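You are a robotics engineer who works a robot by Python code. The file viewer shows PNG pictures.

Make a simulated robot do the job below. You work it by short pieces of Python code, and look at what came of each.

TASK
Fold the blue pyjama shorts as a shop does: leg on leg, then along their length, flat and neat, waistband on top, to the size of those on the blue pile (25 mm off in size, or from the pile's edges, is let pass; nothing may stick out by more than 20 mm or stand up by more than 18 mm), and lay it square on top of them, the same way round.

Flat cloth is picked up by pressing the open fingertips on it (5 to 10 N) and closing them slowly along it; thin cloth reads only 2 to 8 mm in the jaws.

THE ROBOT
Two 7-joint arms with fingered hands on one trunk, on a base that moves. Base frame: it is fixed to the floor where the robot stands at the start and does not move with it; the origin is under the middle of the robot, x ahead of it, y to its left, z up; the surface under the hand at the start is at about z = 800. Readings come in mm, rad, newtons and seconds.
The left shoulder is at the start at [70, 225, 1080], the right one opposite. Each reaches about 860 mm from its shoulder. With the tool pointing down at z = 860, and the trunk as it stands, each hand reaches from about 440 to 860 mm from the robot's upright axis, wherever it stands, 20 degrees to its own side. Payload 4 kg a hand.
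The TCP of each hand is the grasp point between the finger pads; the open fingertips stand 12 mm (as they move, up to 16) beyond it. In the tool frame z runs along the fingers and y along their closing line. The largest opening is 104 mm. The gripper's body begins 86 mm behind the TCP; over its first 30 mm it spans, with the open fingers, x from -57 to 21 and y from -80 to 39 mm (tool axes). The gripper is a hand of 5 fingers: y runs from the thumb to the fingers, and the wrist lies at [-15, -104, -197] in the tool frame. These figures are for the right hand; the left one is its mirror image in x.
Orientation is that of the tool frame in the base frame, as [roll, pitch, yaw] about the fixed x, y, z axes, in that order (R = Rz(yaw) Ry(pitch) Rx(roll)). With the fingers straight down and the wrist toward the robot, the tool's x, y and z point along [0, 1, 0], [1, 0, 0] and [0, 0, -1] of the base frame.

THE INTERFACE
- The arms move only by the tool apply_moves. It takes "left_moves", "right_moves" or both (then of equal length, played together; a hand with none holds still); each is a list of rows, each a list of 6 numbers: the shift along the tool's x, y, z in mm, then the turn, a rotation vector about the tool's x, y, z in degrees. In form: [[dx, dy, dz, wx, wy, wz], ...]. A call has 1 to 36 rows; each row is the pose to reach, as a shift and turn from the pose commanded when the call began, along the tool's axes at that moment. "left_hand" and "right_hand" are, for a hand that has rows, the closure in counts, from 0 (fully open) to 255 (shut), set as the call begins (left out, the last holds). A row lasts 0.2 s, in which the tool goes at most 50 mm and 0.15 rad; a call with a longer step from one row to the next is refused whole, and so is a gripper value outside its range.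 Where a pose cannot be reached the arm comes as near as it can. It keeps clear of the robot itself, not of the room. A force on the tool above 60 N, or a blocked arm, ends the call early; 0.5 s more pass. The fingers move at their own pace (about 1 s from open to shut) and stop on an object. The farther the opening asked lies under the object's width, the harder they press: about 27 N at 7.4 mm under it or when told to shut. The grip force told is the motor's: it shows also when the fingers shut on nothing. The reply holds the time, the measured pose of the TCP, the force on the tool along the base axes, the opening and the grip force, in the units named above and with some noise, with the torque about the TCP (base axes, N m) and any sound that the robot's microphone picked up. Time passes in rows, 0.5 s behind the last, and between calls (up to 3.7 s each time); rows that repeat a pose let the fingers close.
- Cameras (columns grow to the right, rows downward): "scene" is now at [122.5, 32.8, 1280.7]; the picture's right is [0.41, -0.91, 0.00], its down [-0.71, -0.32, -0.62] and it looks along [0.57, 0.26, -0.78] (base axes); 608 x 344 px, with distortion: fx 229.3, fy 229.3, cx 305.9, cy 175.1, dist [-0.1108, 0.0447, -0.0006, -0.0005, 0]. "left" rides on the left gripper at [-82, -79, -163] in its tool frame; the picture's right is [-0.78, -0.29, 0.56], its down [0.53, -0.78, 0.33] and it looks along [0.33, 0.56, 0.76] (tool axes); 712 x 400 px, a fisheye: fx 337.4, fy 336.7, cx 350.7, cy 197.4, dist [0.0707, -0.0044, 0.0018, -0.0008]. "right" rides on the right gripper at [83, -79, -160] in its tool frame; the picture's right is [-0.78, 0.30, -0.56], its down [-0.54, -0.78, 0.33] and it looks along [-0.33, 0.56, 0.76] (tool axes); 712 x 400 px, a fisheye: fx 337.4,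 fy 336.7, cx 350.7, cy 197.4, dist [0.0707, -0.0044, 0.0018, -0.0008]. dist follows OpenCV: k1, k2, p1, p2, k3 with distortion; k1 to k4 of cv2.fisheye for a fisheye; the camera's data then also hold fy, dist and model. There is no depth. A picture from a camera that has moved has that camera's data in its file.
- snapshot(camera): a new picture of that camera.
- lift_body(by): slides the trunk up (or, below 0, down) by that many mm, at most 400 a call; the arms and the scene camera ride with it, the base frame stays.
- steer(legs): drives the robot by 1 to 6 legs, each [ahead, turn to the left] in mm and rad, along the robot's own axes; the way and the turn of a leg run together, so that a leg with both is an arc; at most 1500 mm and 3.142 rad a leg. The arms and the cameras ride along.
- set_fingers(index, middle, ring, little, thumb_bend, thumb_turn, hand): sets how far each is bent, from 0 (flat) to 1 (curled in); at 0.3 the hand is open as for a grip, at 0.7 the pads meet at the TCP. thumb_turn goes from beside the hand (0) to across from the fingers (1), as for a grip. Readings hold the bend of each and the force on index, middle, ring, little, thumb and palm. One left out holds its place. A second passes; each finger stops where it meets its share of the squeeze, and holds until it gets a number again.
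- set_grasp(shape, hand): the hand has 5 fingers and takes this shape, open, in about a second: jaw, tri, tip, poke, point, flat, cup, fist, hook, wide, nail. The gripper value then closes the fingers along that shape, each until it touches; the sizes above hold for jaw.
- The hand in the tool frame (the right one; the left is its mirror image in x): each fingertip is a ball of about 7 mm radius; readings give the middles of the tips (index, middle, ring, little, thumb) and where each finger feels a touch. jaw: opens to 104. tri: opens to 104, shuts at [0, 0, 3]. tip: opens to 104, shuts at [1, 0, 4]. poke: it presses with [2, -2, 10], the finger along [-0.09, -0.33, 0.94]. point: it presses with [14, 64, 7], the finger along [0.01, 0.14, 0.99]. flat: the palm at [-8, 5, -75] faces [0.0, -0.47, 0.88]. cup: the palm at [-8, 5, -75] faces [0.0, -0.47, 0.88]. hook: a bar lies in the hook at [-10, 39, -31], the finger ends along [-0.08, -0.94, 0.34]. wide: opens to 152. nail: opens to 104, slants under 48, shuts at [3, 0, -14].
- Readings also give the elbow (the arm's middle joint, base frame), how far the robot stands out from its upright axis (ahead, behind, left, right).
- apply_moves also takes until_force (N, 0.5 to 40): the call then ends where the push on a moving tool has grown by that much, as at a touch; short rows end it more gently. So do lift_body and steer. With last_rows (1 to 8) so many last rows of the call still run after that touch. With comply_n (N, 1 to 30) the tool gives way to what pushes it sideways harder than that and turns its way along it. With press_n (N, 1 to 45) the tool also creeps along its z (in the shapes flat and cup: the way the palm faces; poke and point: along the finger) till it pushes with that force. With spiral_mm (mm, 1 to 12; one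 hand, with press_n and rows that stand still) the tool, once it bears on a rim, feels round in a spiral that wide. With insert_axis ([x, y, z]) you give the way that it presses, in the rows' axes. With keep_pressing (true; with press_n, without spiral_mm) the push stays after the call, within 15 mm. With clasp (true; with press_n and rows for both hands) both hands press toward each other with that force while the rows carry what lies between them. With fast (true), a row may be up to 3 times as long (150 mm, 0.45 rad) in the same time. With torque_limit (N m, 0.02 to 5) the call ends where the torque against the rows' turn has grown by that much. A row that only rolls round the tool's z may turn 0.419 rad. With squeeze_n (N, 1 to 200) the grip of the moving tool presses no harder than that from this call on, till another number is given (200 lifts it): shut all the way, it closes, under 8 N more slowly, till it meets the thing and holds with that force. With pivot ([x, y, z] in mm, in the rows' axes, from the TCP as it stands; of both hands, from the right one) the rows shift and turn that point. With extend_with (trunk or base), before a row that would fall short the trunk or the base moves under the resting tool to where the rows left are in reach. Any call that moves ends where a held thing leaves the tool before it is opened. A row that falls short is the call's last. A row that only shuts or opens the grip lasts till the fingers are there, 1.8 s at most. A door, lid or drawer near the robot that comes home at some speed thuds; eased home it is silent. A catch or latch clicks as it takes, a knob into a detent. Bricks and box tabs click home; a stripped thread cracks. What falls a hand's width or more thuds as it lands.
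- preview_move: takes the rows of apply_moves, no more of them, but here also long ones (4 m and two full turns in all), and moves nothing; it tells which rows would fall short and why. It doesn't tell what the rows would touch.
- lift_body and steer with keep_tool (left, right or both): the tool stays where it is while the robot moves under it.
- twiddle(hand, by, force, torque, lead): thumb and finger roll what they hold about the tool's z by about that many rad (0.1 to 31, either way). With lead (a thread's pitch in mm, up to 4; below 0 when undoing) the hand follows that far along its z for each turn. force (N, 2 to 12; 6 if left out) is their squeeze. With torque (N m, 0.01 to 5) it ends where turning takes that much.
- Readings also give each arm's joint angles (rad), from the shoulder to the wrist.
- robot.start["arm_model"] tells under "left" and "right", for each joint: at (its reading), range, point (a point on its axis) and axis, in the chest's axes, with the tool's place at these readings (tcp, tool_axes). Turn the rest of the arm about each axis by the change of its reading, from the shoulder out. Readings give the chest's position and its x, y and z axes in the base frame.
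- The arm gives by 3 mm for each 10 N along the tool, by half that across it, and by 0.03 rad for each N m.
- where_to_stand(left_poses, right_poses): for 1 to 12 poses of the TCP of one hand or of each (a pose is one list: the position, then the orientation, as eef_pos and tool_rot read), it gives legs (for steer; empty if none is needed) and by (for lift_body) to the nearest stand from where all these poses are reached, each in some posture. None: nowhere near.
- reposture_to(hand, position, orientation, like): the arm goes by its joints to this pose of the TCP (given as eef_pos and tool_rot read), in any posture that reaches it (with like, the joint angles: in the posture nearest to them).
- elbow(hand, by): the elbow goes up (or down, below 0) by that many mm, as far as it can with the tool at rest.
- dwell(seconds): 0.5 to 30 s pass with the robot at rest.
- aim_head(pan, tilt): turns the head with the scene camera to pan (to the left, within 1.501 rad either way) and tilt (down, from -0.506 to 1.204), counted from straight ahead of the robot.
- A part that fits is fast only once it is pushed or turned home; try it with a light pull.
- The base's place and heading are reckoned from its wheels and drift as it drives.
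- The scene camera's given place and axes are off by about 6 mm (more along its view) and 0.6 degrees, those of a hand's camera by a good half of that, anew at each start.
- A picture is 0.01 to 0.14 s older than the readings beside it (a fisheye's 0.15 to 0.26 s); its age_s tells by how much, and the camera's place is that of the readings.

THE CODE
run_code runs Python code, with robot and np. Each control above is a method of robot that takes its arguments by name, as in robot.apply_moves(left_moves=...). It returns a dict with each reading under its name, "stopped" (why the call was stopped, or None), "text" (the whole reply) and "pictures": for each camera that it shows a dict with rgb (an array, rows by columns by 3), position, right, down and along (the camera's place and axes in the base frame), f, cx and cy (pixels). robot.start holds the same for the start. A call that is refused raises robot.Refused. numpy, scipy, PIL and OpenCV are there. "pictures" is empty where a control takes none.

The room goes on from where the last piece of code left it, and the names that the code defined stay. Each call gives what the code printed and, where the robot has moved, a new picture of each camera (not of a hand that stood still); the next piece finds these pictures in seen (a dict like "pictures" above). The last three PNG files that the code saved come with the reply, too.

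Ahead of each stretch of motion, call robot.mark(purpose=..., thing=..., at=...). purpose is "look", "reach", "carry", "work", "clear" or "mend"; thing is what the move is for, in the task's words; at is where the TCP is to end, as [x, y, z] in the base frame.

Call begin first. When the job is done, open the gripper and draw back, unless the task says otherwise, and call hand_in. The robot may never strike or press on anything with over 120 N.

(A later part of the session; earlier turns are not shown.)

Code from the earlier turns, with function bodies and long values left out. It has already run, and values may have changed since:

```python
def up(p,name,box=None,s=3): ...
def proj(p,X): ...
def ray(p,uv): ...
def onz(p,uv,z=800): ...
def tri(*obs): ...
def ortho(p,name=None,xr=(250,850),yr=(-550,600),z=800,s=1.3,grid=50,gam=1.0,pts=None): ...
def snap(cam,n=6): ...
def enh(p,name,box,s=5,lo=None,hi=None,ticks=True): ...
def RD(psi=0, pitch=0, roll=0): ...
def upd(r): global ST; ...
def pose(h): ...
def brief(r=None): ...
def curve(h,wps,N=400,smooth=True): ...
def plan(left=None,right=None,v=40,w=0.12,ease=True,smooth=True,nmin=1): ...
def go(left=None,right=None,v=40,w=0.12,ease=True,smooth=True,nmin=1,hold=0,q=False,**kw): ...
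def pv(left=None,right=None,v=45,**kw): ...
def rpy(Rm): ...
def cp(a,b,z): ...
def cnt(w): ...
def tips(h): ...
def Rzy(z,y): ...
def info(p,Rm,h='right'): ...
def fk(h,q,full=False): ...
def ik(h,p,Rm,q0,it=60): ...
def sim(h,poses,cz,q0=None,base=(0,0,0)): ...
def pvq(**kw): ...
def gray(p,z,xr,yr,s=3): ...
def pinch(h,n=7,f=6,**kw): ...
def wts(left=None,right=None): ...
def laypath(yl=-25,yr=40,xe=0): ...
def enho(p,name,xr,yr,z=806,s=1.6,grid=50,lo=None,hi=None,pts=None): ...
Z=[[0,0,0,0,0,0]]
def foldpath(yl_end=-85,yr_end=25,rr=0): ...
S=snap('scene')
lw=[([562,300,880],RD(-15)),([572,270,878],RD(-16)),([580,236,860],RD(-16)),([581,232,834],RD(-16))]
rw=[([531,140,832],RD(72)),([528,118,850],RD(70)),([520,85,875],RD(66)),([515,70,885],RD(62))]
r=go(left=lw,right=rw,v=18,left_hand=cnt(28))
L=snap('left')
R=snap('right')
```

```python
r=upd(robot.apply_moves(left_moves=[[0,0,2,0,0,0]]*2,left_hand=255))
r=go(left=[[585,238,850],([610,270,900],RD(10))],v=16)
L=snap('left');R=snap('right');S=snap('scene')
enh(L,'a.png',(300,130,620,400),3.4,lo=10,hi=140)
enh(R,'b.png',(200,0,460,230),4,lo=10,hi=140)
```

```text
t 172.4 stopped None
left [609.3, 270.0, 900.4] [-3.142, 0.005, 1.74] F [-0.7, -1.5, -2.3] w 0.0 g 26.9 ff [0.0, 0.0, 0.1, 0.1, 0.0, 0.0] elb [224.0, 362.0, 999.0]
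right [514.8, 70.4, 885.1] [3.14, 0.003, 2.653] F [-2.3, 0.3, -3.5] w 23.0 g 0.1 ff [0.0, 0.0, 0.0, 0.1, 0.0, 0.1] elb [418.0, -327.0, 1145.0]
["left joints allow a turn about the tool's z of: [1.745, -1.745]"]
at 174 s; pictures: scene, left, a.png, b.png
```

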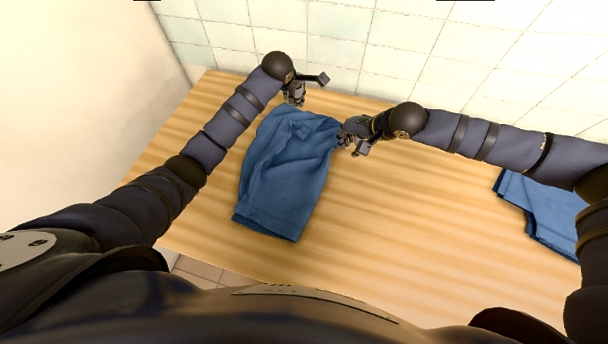

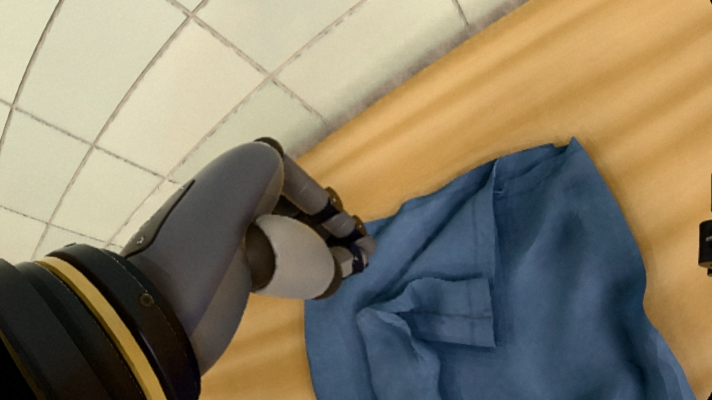

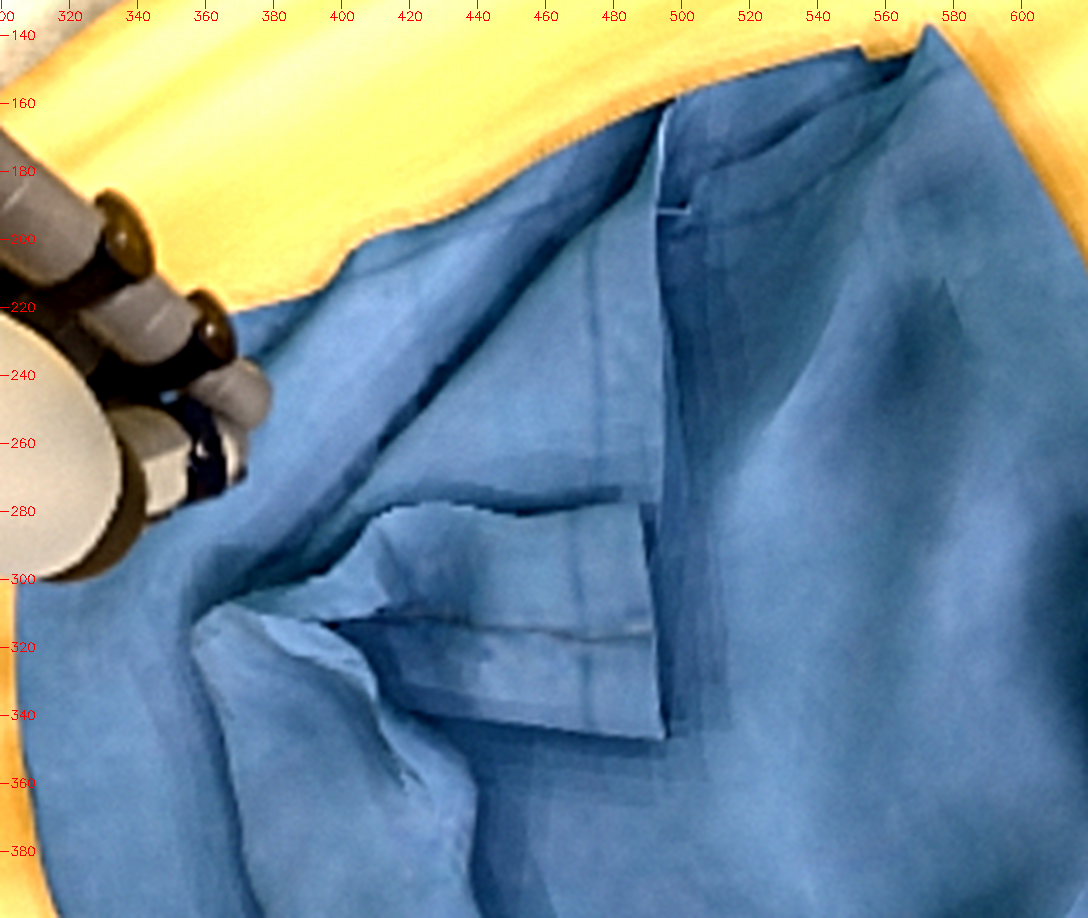

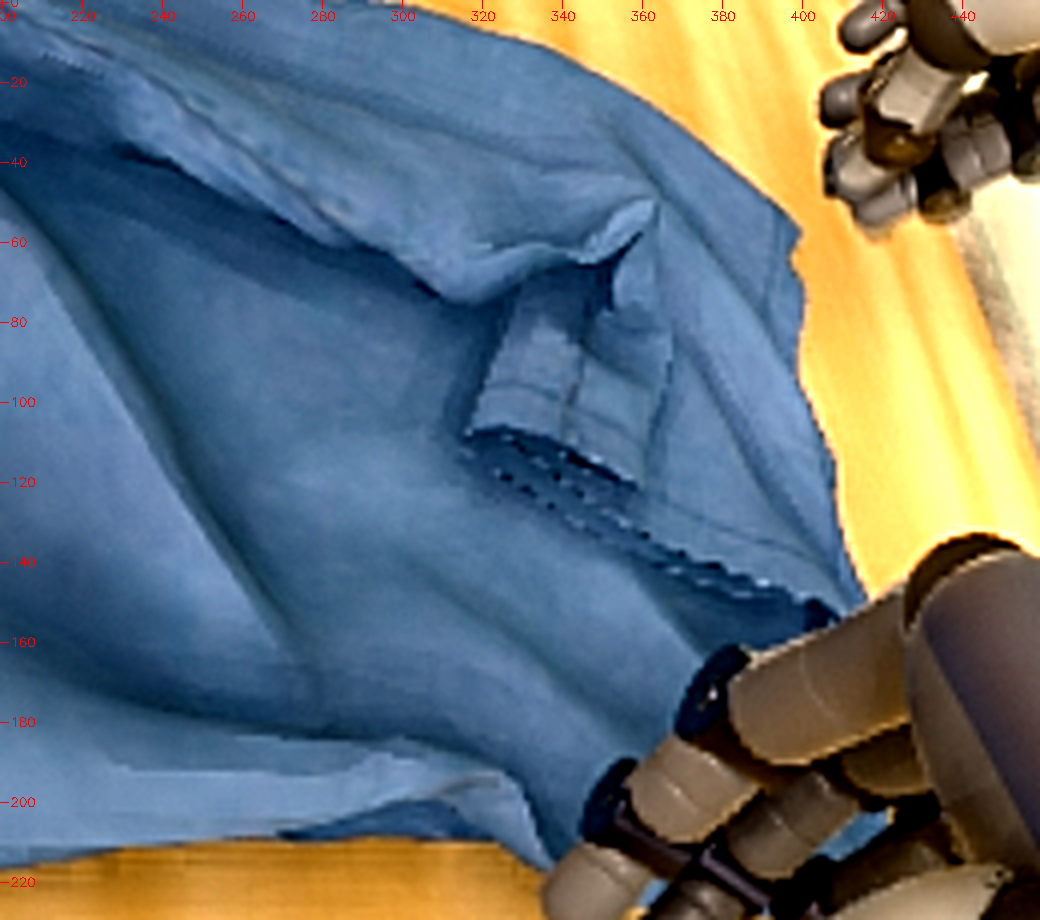

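```python
print(tri((L,(491,316)),(R,(341,111))),tri((L,(487,278)),(R,(358,120))),tri((L,(495,347)),(R,(317,107))))
lw=[([580,250,875],RD(-12)),([563,234,850],RD(-25)),([563,234,828],RD(-25))]
rw=[([480,120,875],RD(42)),([452,150,850],RD(28)),([452,150,824],RD(28))]
pvq(left=lw+[([625,300,822],RD(0)),([680,355,820],RD(20))],right=rw+[[452,150,820]]*2,v=20)
```

```text
(array([562.6, 217.8, 833.1]), [2.3, 2.3]) (array([586.7, 215.1, 829. ]), [4.5, 4.5]) (array([542.5, 222.6, 823.5]), [2.2, 2.2])
17 ['every row is in reach']
at 176 s; pictures: scene
```

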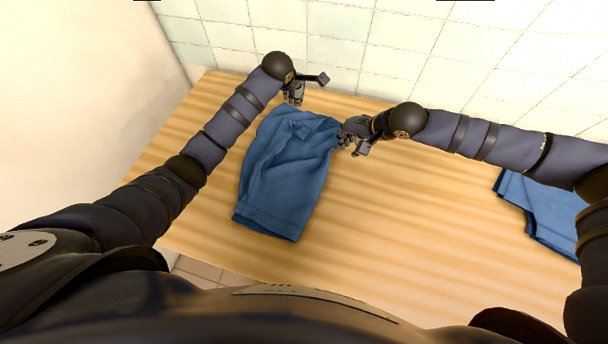

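```python
robot.mark(purpose='mend',thing='folded-back hem corner of the blue pyjama shorts',at=[680,355,820])
lw=[([582,250,875],RD(-12)),([567,234,850],RD(-25)),([567,234,830],RD(-25))]
r=go(left=lw,right=rw,v=20,left_hand=cnt(4),right_hand=cnt(20),q=True)
r=upd(robot.apply_moves(right_moves=Z*3,press_n=6,keep_pressing=True))
r=upd(robot.apply_moves(left_moves=Z*4,press_n=3)); brief(r)
p=pose('left')[0]
r=go(left=[([p[0]+36,p[1]+34,p[2]],RD(-12))],v=10,press_n=3)
L=snap('left');R=snap('right');S=snap('scene')
enh(L,'a.png',(280,100,620,400),3.2,lo=10,hi=140)
enh(R,'b.png',(100,60,400,300),3.6,lo=10,hi=140)
```

```text
t 180.8 stopped None
left [567.8, 233.8, 825.2] [3.136, -0.007, 1.134] F [-1.2, 0.4, 1.3] w 4.9 g 0.0 ff [0.0, 0.0, 0.0, 0.0, 0.1, 0.1] elb [185.0, 385.0, 980.0]
right [451.6, 149.5, 815.9] [3.14, 0.0, 2.06] F [-1.6, 0.3, 4.9] w 20.0 g 0.2 ff [0.0, 0.1, 0.0, 0.0, 0.0, 0.0] elb [410.0, -217.0, 1058.0]
["left joints allow a turn about the tool's z of: [1.396, -2.094]"]
t 182.6 stopped None
left [602.9, 267.8, 820.2] [-3.14, 0.005, 1.365] F [-2.6, -2.4, 1.2] w 5.8 g 0.0 ff [0.0, 0.0, 0.0, 0.0, 0.0, 0.0] elb [203.0, 373.0, 986.0]
right [451.2, 149.5, 814.3] [3.138, -0.002, 2.06] F [-1.2, 0.9, 3.5] w 19.6 g 5.4 ff [0.0, 0.1, 0.0, 0.0, 0.1, 0.0] elb [409.0, -217.0, 1057.0]
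["left joints allow a turn about the tool's z of: [1.222, -1.92]"]
at 183 s; pictures: scene, right, left, a.png, b.png
```

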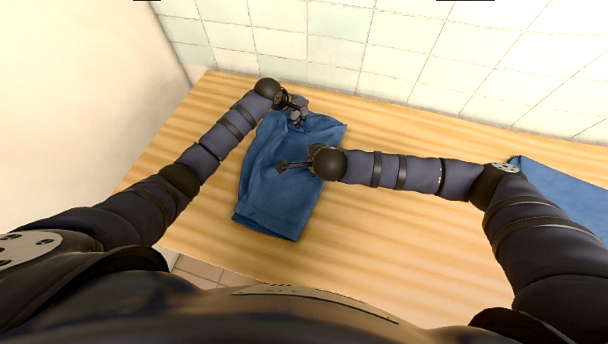

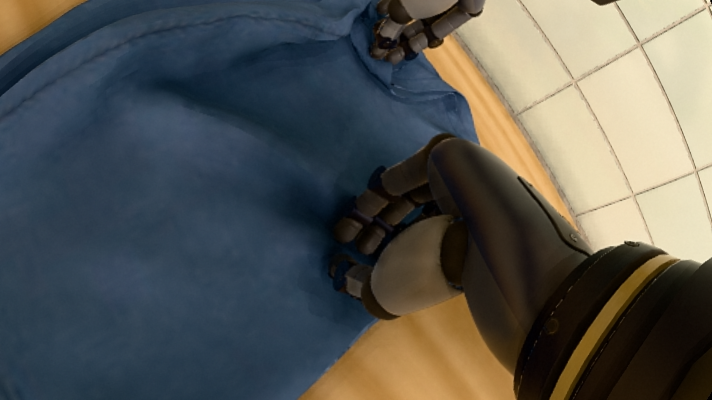

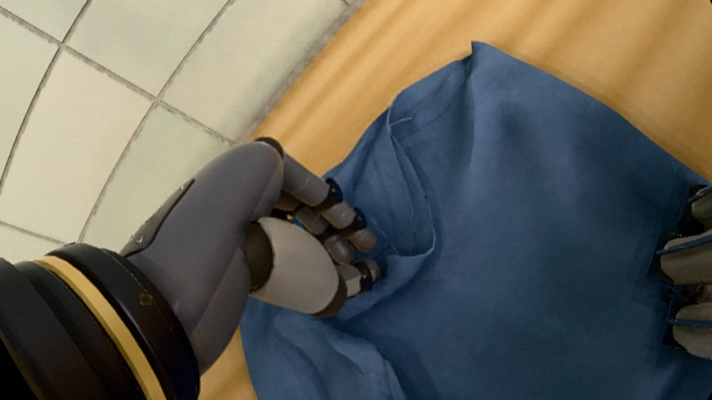

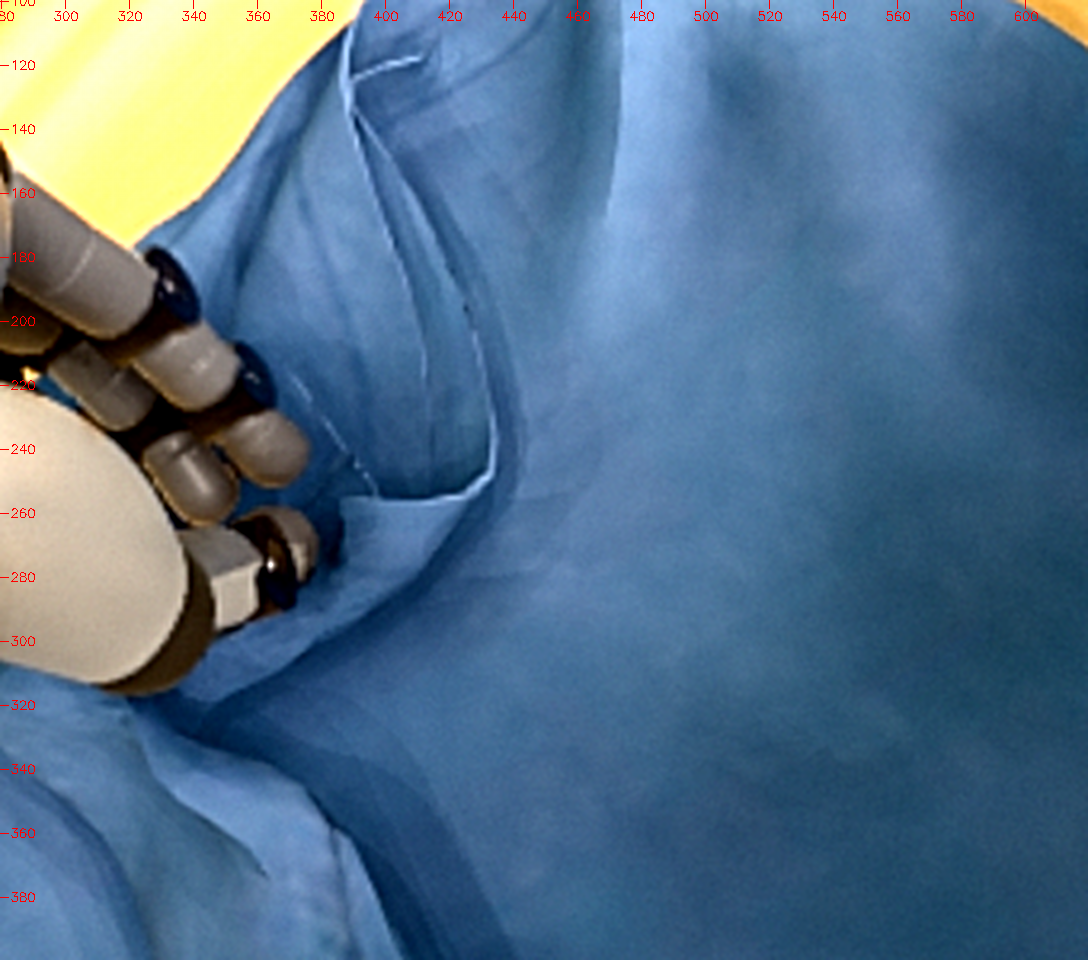

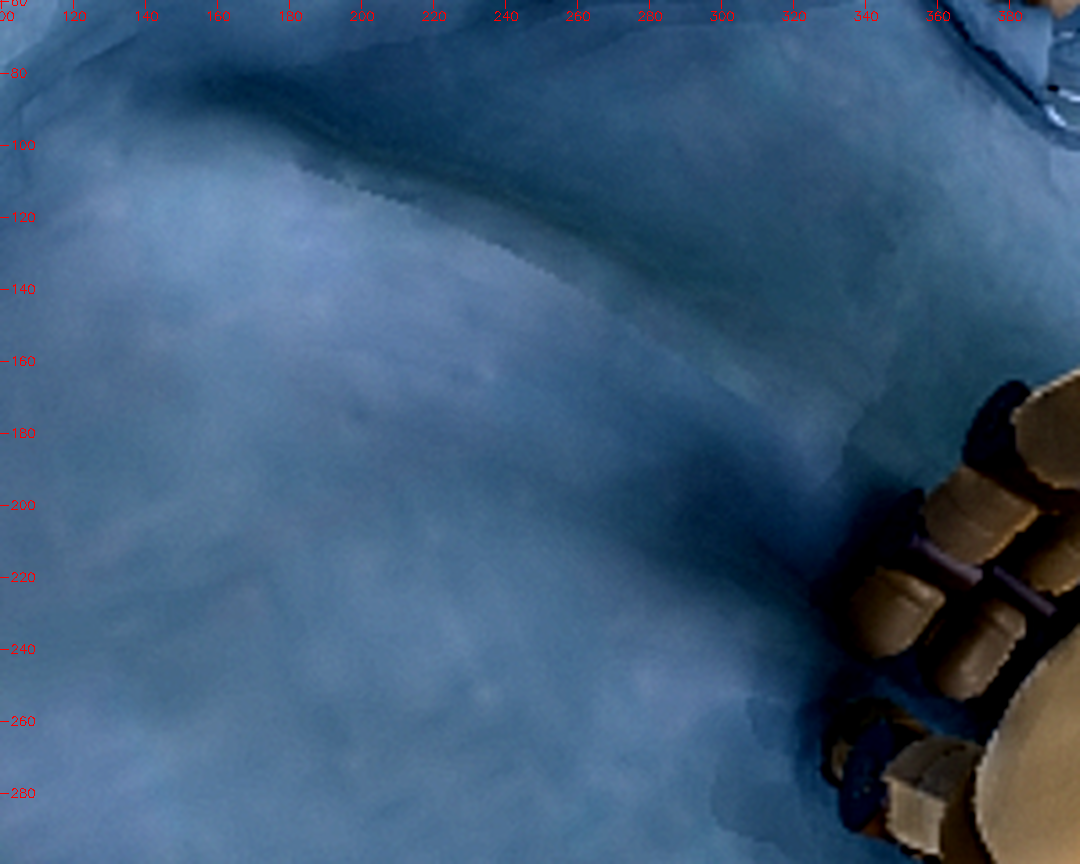

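```python
p=pose('left')[0]
r=go(left=[([650,320,p[2]],RD(10))],v=12,press_n=3)
L=snap('left');R=snap('right');S=snap('scene')
enh(L,'a.png',(280,100,620,400),3.2,lo=10,hi=140)
_=enho(S,'b.png',(180,780),(-50,470),s=1.7,z=810)
```

```text
t 184.8 stopped None
left [649.6, 320.0, 817.8] [-3.138, -0.002, 1.747] F [-1.7, -3.6, 0.1] w 5.8 g 0.1 ff [0.0, 0.0, 0.1, 0.0, 0.0, 0.0] elb [237.0, 350.0, 1004.0]
right [452.0, 150.2, 814.4] [3.136, -0.002, 2.06] F [-0.4, -0.1, 7.3] w 14.0 g 0.8 ff [0.1, 0.0, 0.0, 0.0, 0.0, 0.0] elb [409.0, -217.0, 1057.0]
["left joints allow a turn about the tool's z of: [1.047, -1.222]"]
at 185 s; pictures: scene, left, a.png, b.png
```

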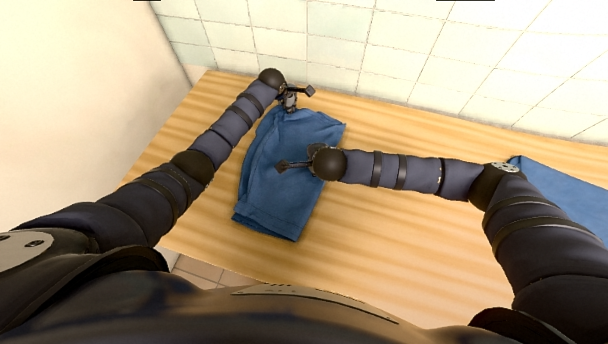

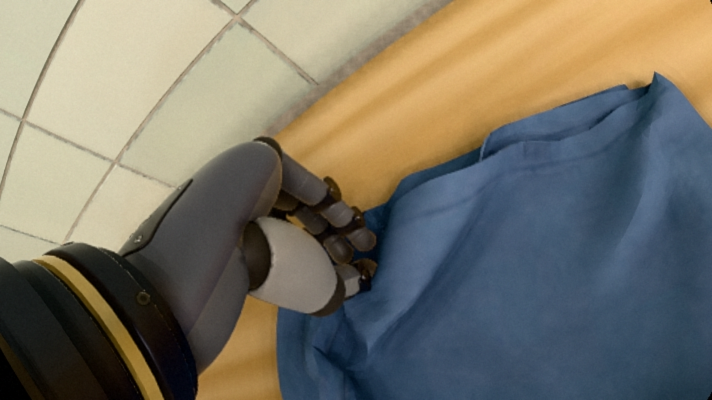

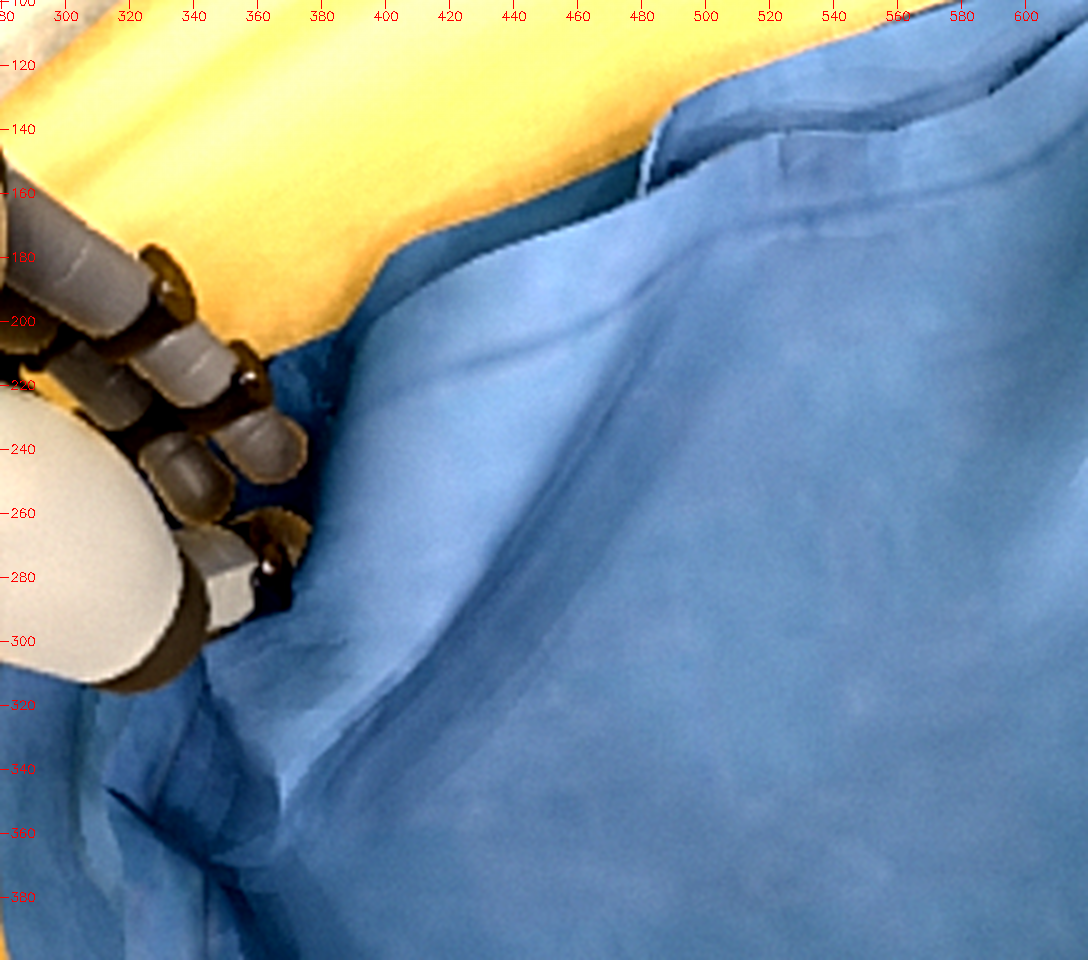

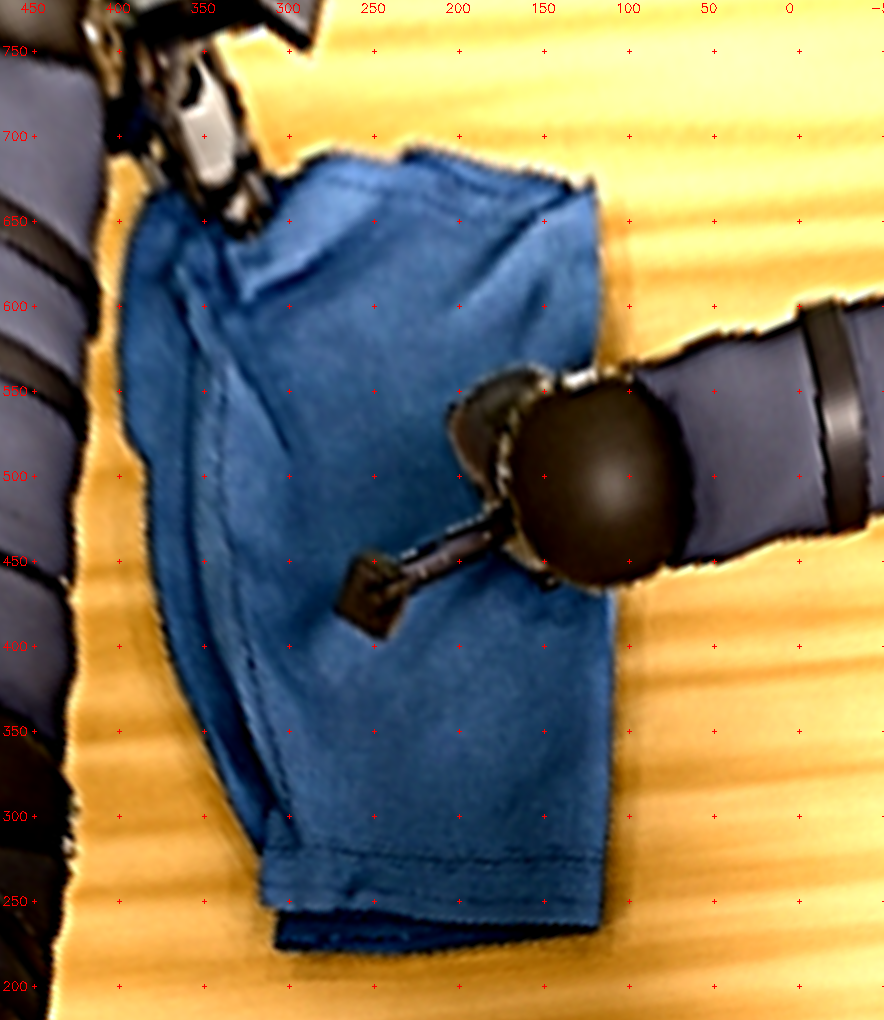

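```python
p=pose('left')[0]
r=go(left=[([664,370,p[2]],RD(25))],v=11,press_n=3)
L=snap('left');S=snap('scene')
enh(L,'a.png',(280,100,700,400),2.8,lo=10,hi=140)
_=enho(S,'b.png',(180,780),(-50,470),s=1.7,z=810)
```

```text
t 186.5 stopped None
left [664.4, 369.4, 816.0] [3.138, 0.0, 2.0] F [-2.8, -1.9, 2.0] w 5.2 g 0.0 ff [0.0, 0.1, 0.0, 0.0, 0.1, 0.0] elb [253.0, 345.0, 1019.0]
right [451.9, 150.2, 814.4] [3.136, -0.002, 2.06] F [0.3, 0.5, 5.9] w 13.9 g 0.7 ff [0.0, 0.0, 0.1, 0.1, 0.0, 0.0] elb [409.0, -217.0, 1057.0]
["left joints allow a turn about the tool's z of: [0.873, -0.698]"]
at 186 s; pictures: scene, left, a.png, b.png
```

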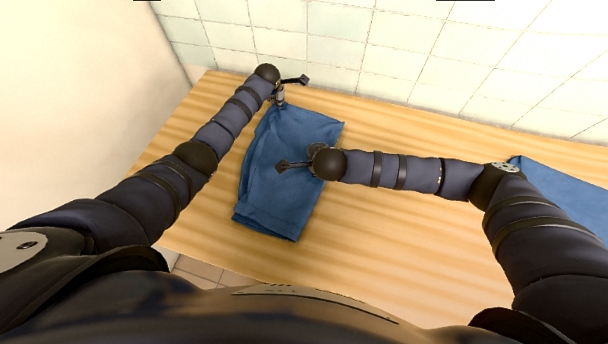

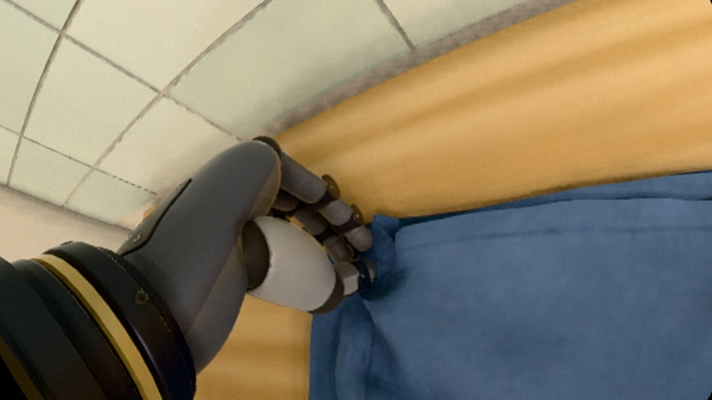

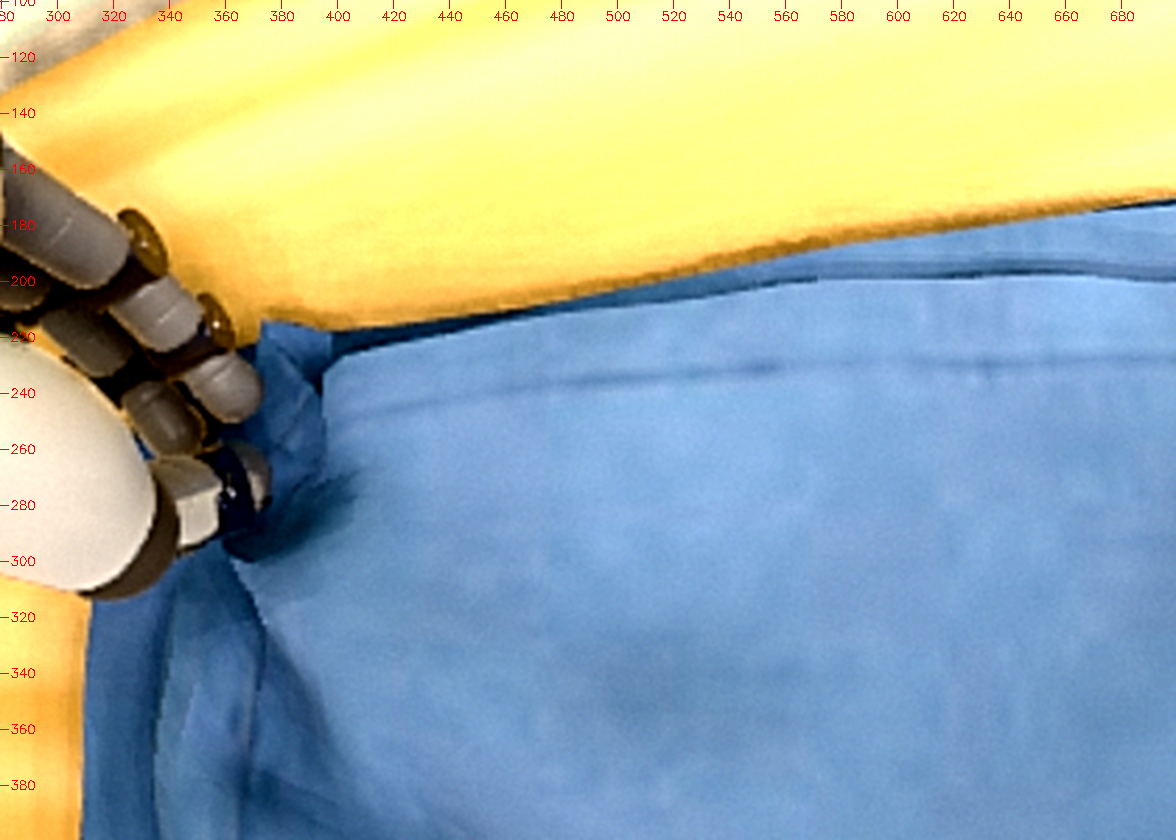

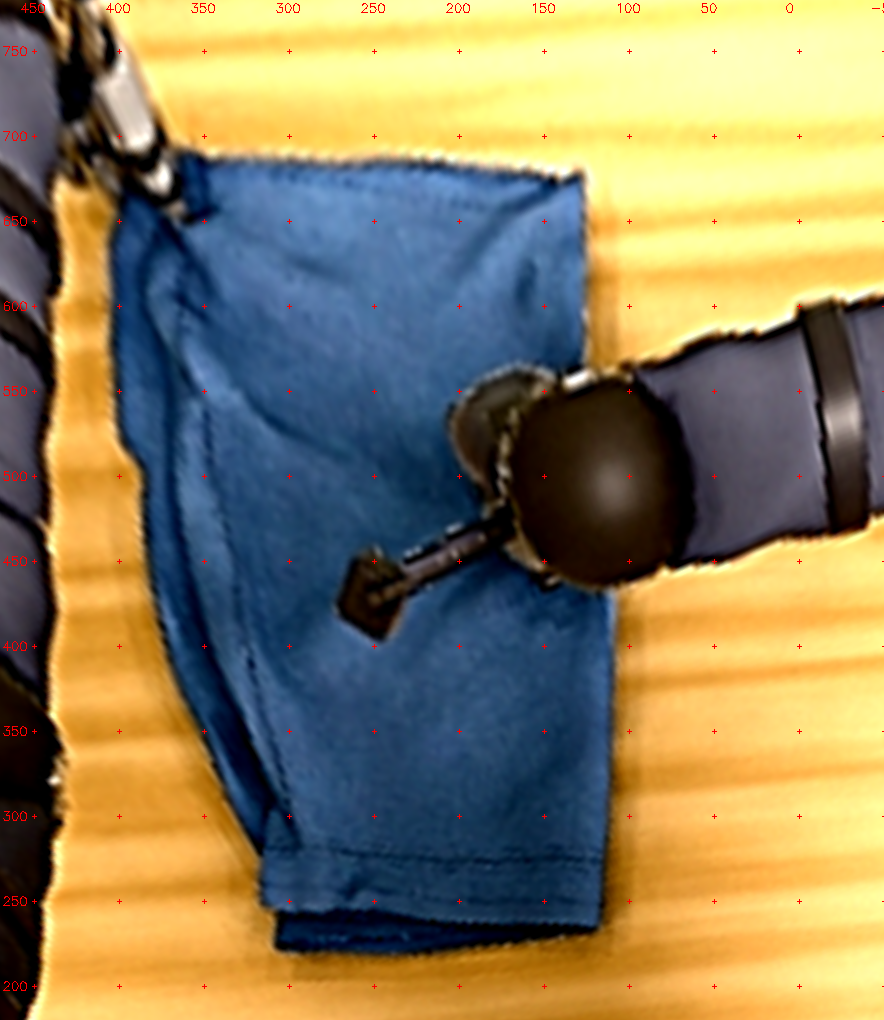

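```python
robot.mark(purpose='work',thing='blue pyjama shorts, smoothing the upper leg',at=[520,405,818])
p=pose('left')[0]
r=go(left=[([672,408,p[2]],RD(25))],v=12,press_n=2,q=True)
lw=[([665,405,850],RD(22)),([580,335,865],RD(20)),([535,300,845],RD(20)),([535,300,822],RD(20))]
r=go(left=lw,v=26,left_hand=cnt(25))
L=snap('left');S=snap('scene')
_=enho(S,'b.png',(180,780),(-50,470),s=1.7,z=810)
```

```text
t 190.8 stopped None
left [535.1, 299.9, 822.5] [-3.138, -0.003, 1.922] F [-1.0, -2.0, 0.2] w 25.7 g 0.2 ff [0.0, 0.0, 0.1, 0.0, 0.0, 0.0] elb [146.0, 373.0, 950.0]
right [451.9, 150.5, 814.7] [3.135, -0.002, 2.061] F [1.0, 0.9, 5.8] w 11.7 g 0.7 ff [0.1, 0.1, 0.1, 0.1, 0.0, 0.0] elb [409.0, -217.0, 1058.0]
["left joints allow a turn about the tool's z of: [2.443, -2.269]"]
at 191 s; pictures: scene, left, b.png
```

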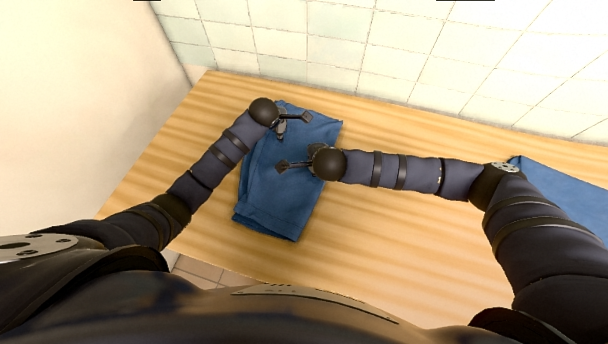

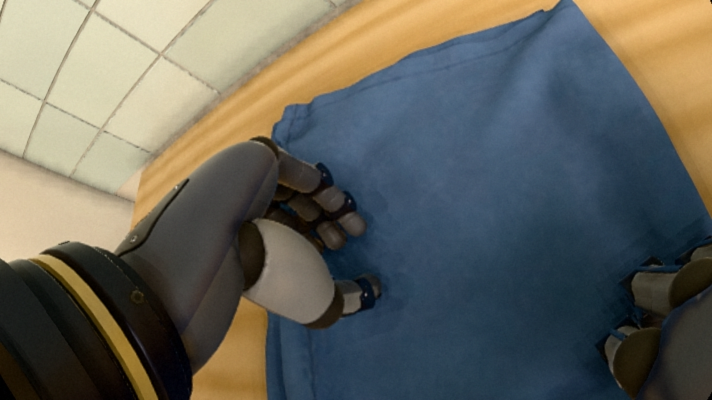

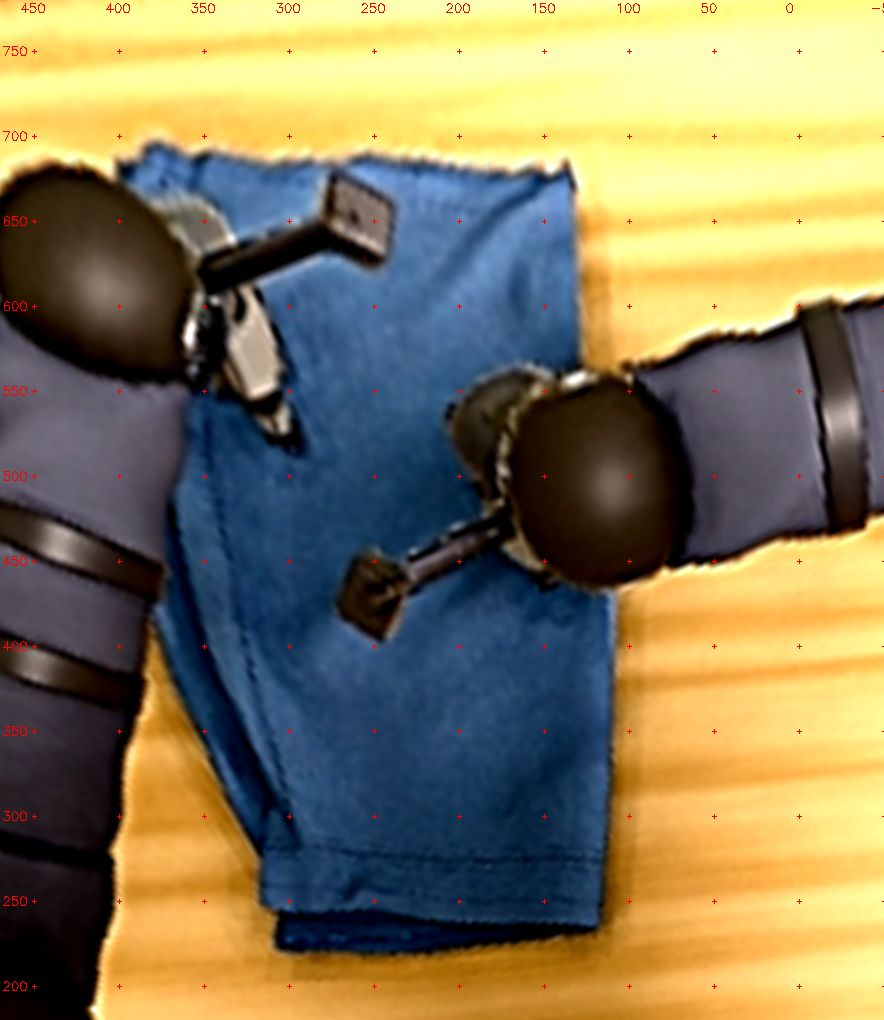

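```python
r=go(left=[([522,405,820],RD(20))],v=14,press_n=2.5,q=True)
lw=[([500,400,852],RD(10)),([440,325,865],RD(-10)),([420,300,845],RD(-20)),([420,300,822],RD(-20))]
r=go(left=lw,v=26)
L=snap('left');S=snap('scene')
_=enho(S,'b.png',(180,780),(-50,470),s=1.7,z=810)
```

```text
t 195.4 stopped None
left [419.4, 299.9, 822.3] [3.138, 0.0, 1.223] F [-0.5, -0.5, -0.9] w 24.1 g 0.1 ff [0.0, 0.0, 0.1, 0.0, 0.0, 0.1] elb [39.0, 461.0, 980.0]
right [452.0, 150.5, 814.7] [3.135, -0.002, 2.061] F [-0.4, 1.4, 5.9] w 11.7 g 0.2 ff [0.0, 0.0, 0.0, 0.1, 0.0, 0.0] elb [409.0, -217.0, 1058.0]
["left joints allow a turn about the tool's z of: [3.316, -1.92]"]
at 195 s; pictures: scene, left, b.png
```

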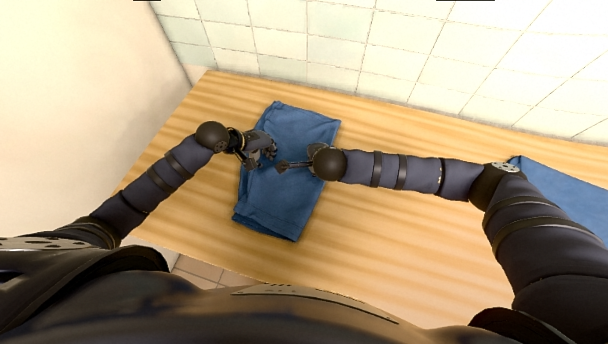

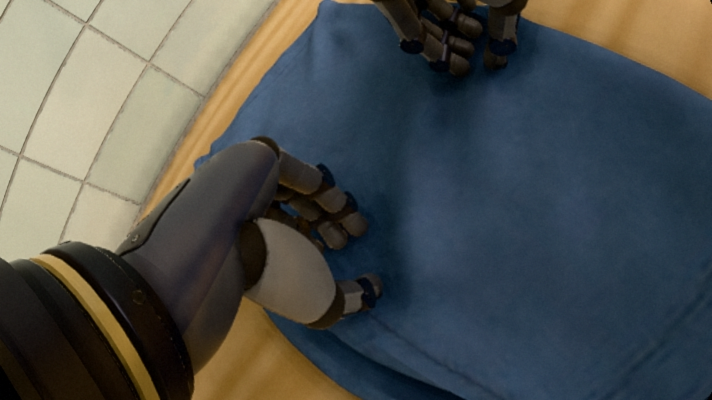

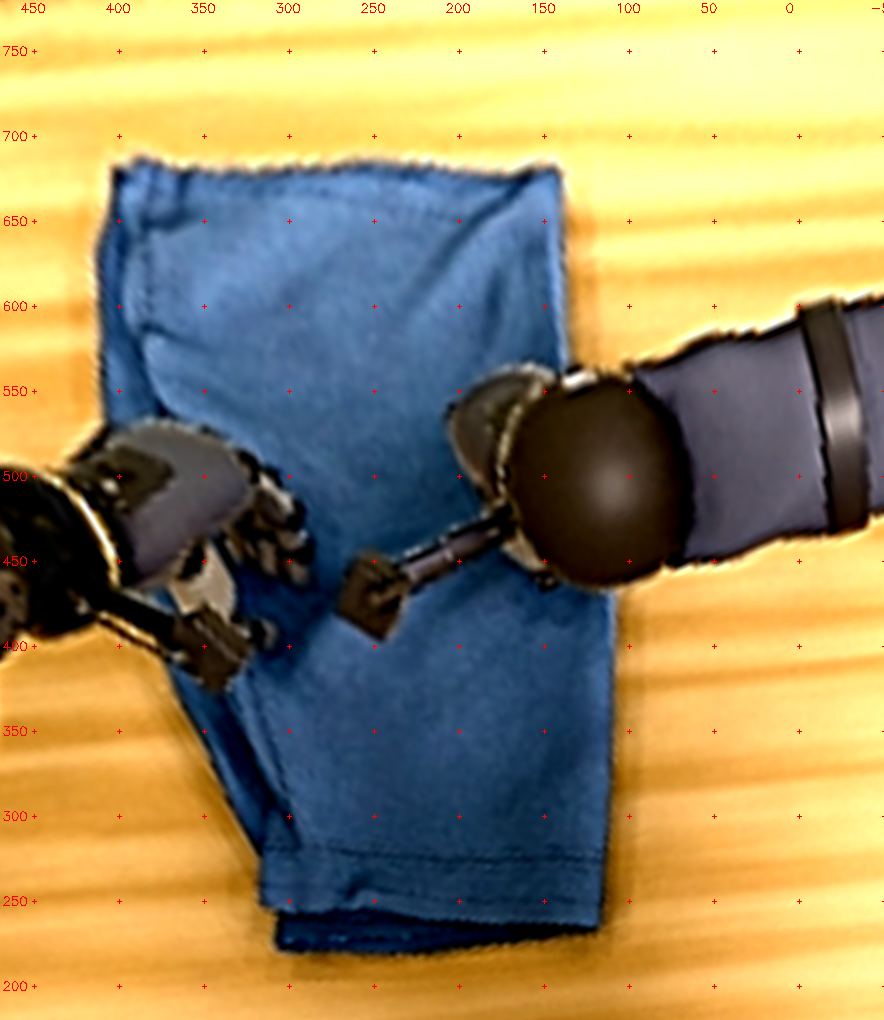

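```python
r=go(left=[([372,385,820],RD(-20))],v=14,press_n=2.5,q=True)
lw=[([355,380,852],RD(-20)),([310,300,865],RD(-20)),([295,275,845],RD(-20)),([295,275,823],RD(-20))]
r=go(left=lw,v=26)
L=snap('left');S=snap('scene')
_=enho(S,'b.png',(180,780),(-50,470),s=1.7,z=810)
_=enho(L,'a.png',(190,400),(90,380),s=3.5,z=810,grid=20)
```

```text
t 199.8 stopped None
left [294.3, 275.0, 822.0] [-3.14, -0.002, 1.215] F [-1.5, 1.2, -0.4] w 27.2 g 6.9 ff [0.0, 0.1, 0.0, 0.1, 0.0, 0.1] elb [-64.0, 485.0, 1018.0]
right [451.8, 150.4, 814.8] [3.135, -0.002, 2.061] F [-0.4, 2.1, 5.5] w 11.7 g 0.1 ff [0.0, 0.0, 0.1, 0.0, 0.0, 0.0] elb [409.0, -217.0, 1058.0]
["left joints allow a turn about the tool's z of: [4.363, -1.92]"]
at 200 s; pictures: scene, left, b.png, a.png
```

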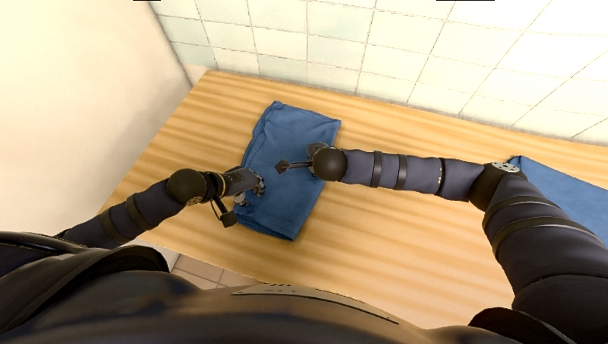

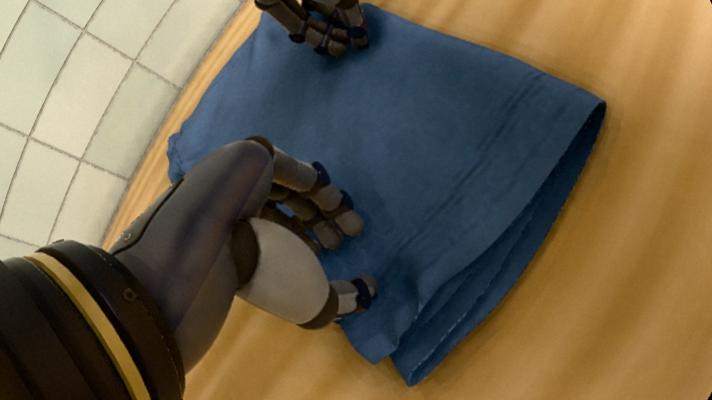

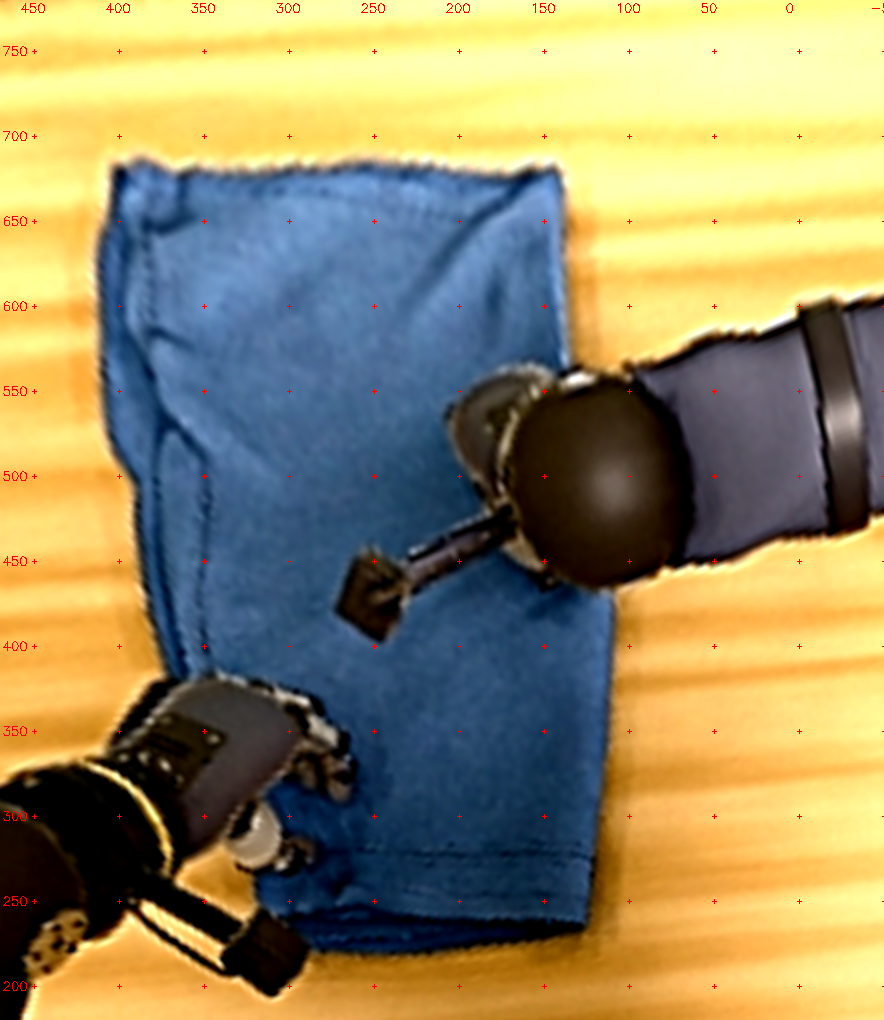

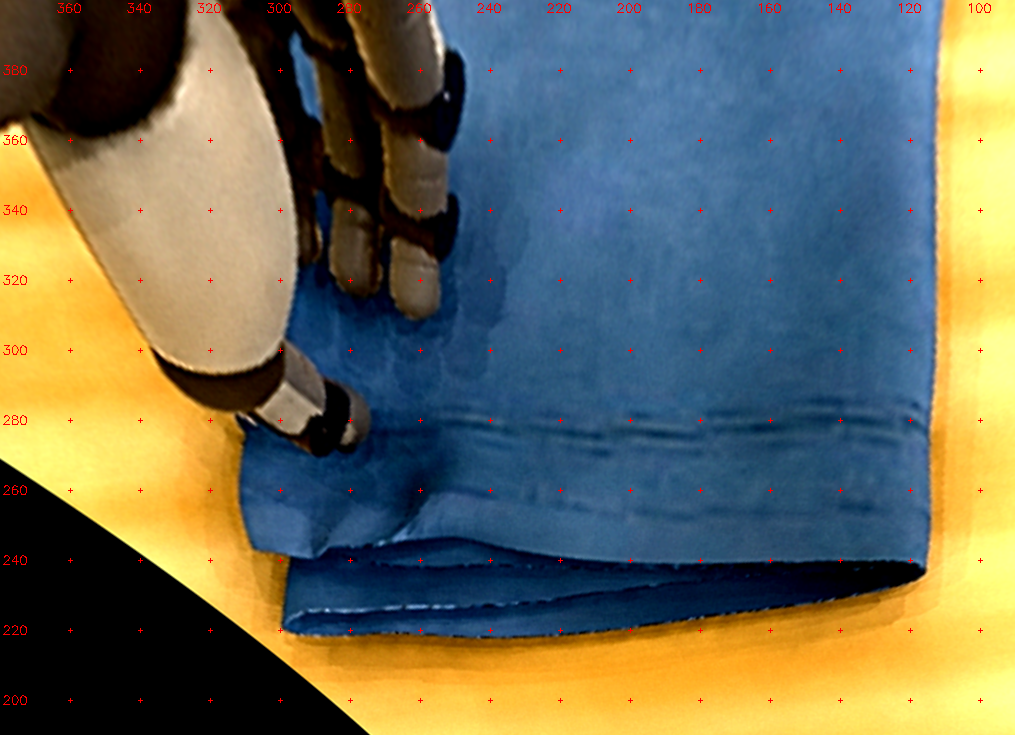

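```python
r=go(left=[[294,275,820],[270,272,820]],v=6,press_n=2.5,q=True)
r=go(left=[[272,274,850],([300,340,885],RD(-30))],v=25)
L=snap('left');S=snap('scene')
_=enho(S,'b.png',(180,780),(-50,470),s=1.7,z=810)
_=enho(L,'a.png',(190,400),(90,380),s=3.5,z=810,grid=20)
```

```text
t 202.7 stopped stopped in row 4 (left hand): the held thing left the tool; the commanded pose is now the measured one
left [270.6, 274.3, 849.4] [-3.142, -0.003, 1.215] F [-2.2, -1.9, -1.7] w 25.4 g 0.0 ff [0.0, 0.0, 0.0, 0.0, 0.1, 0.0] elb [-78.0, 500.0, 1045.0]
right [451.6, 150.1, 814.8] [3.135, -0.002, 2.061] F [0.3, 4.0, 6.2] w 11.5 g 0.6 ff [0.1, 0.0, 0.1, 0.1, 0.0, 0.1] elb [409.0, -217.0, 1058.0]
["left joints allow a turn about the tool's z of: [4.538, -0.349]", 'stopped in row 4 (left hand): the held thing left the tool; the commanded pose is now the measured one']
at 203 s; pictures: scene, left, b.png, a.png
```

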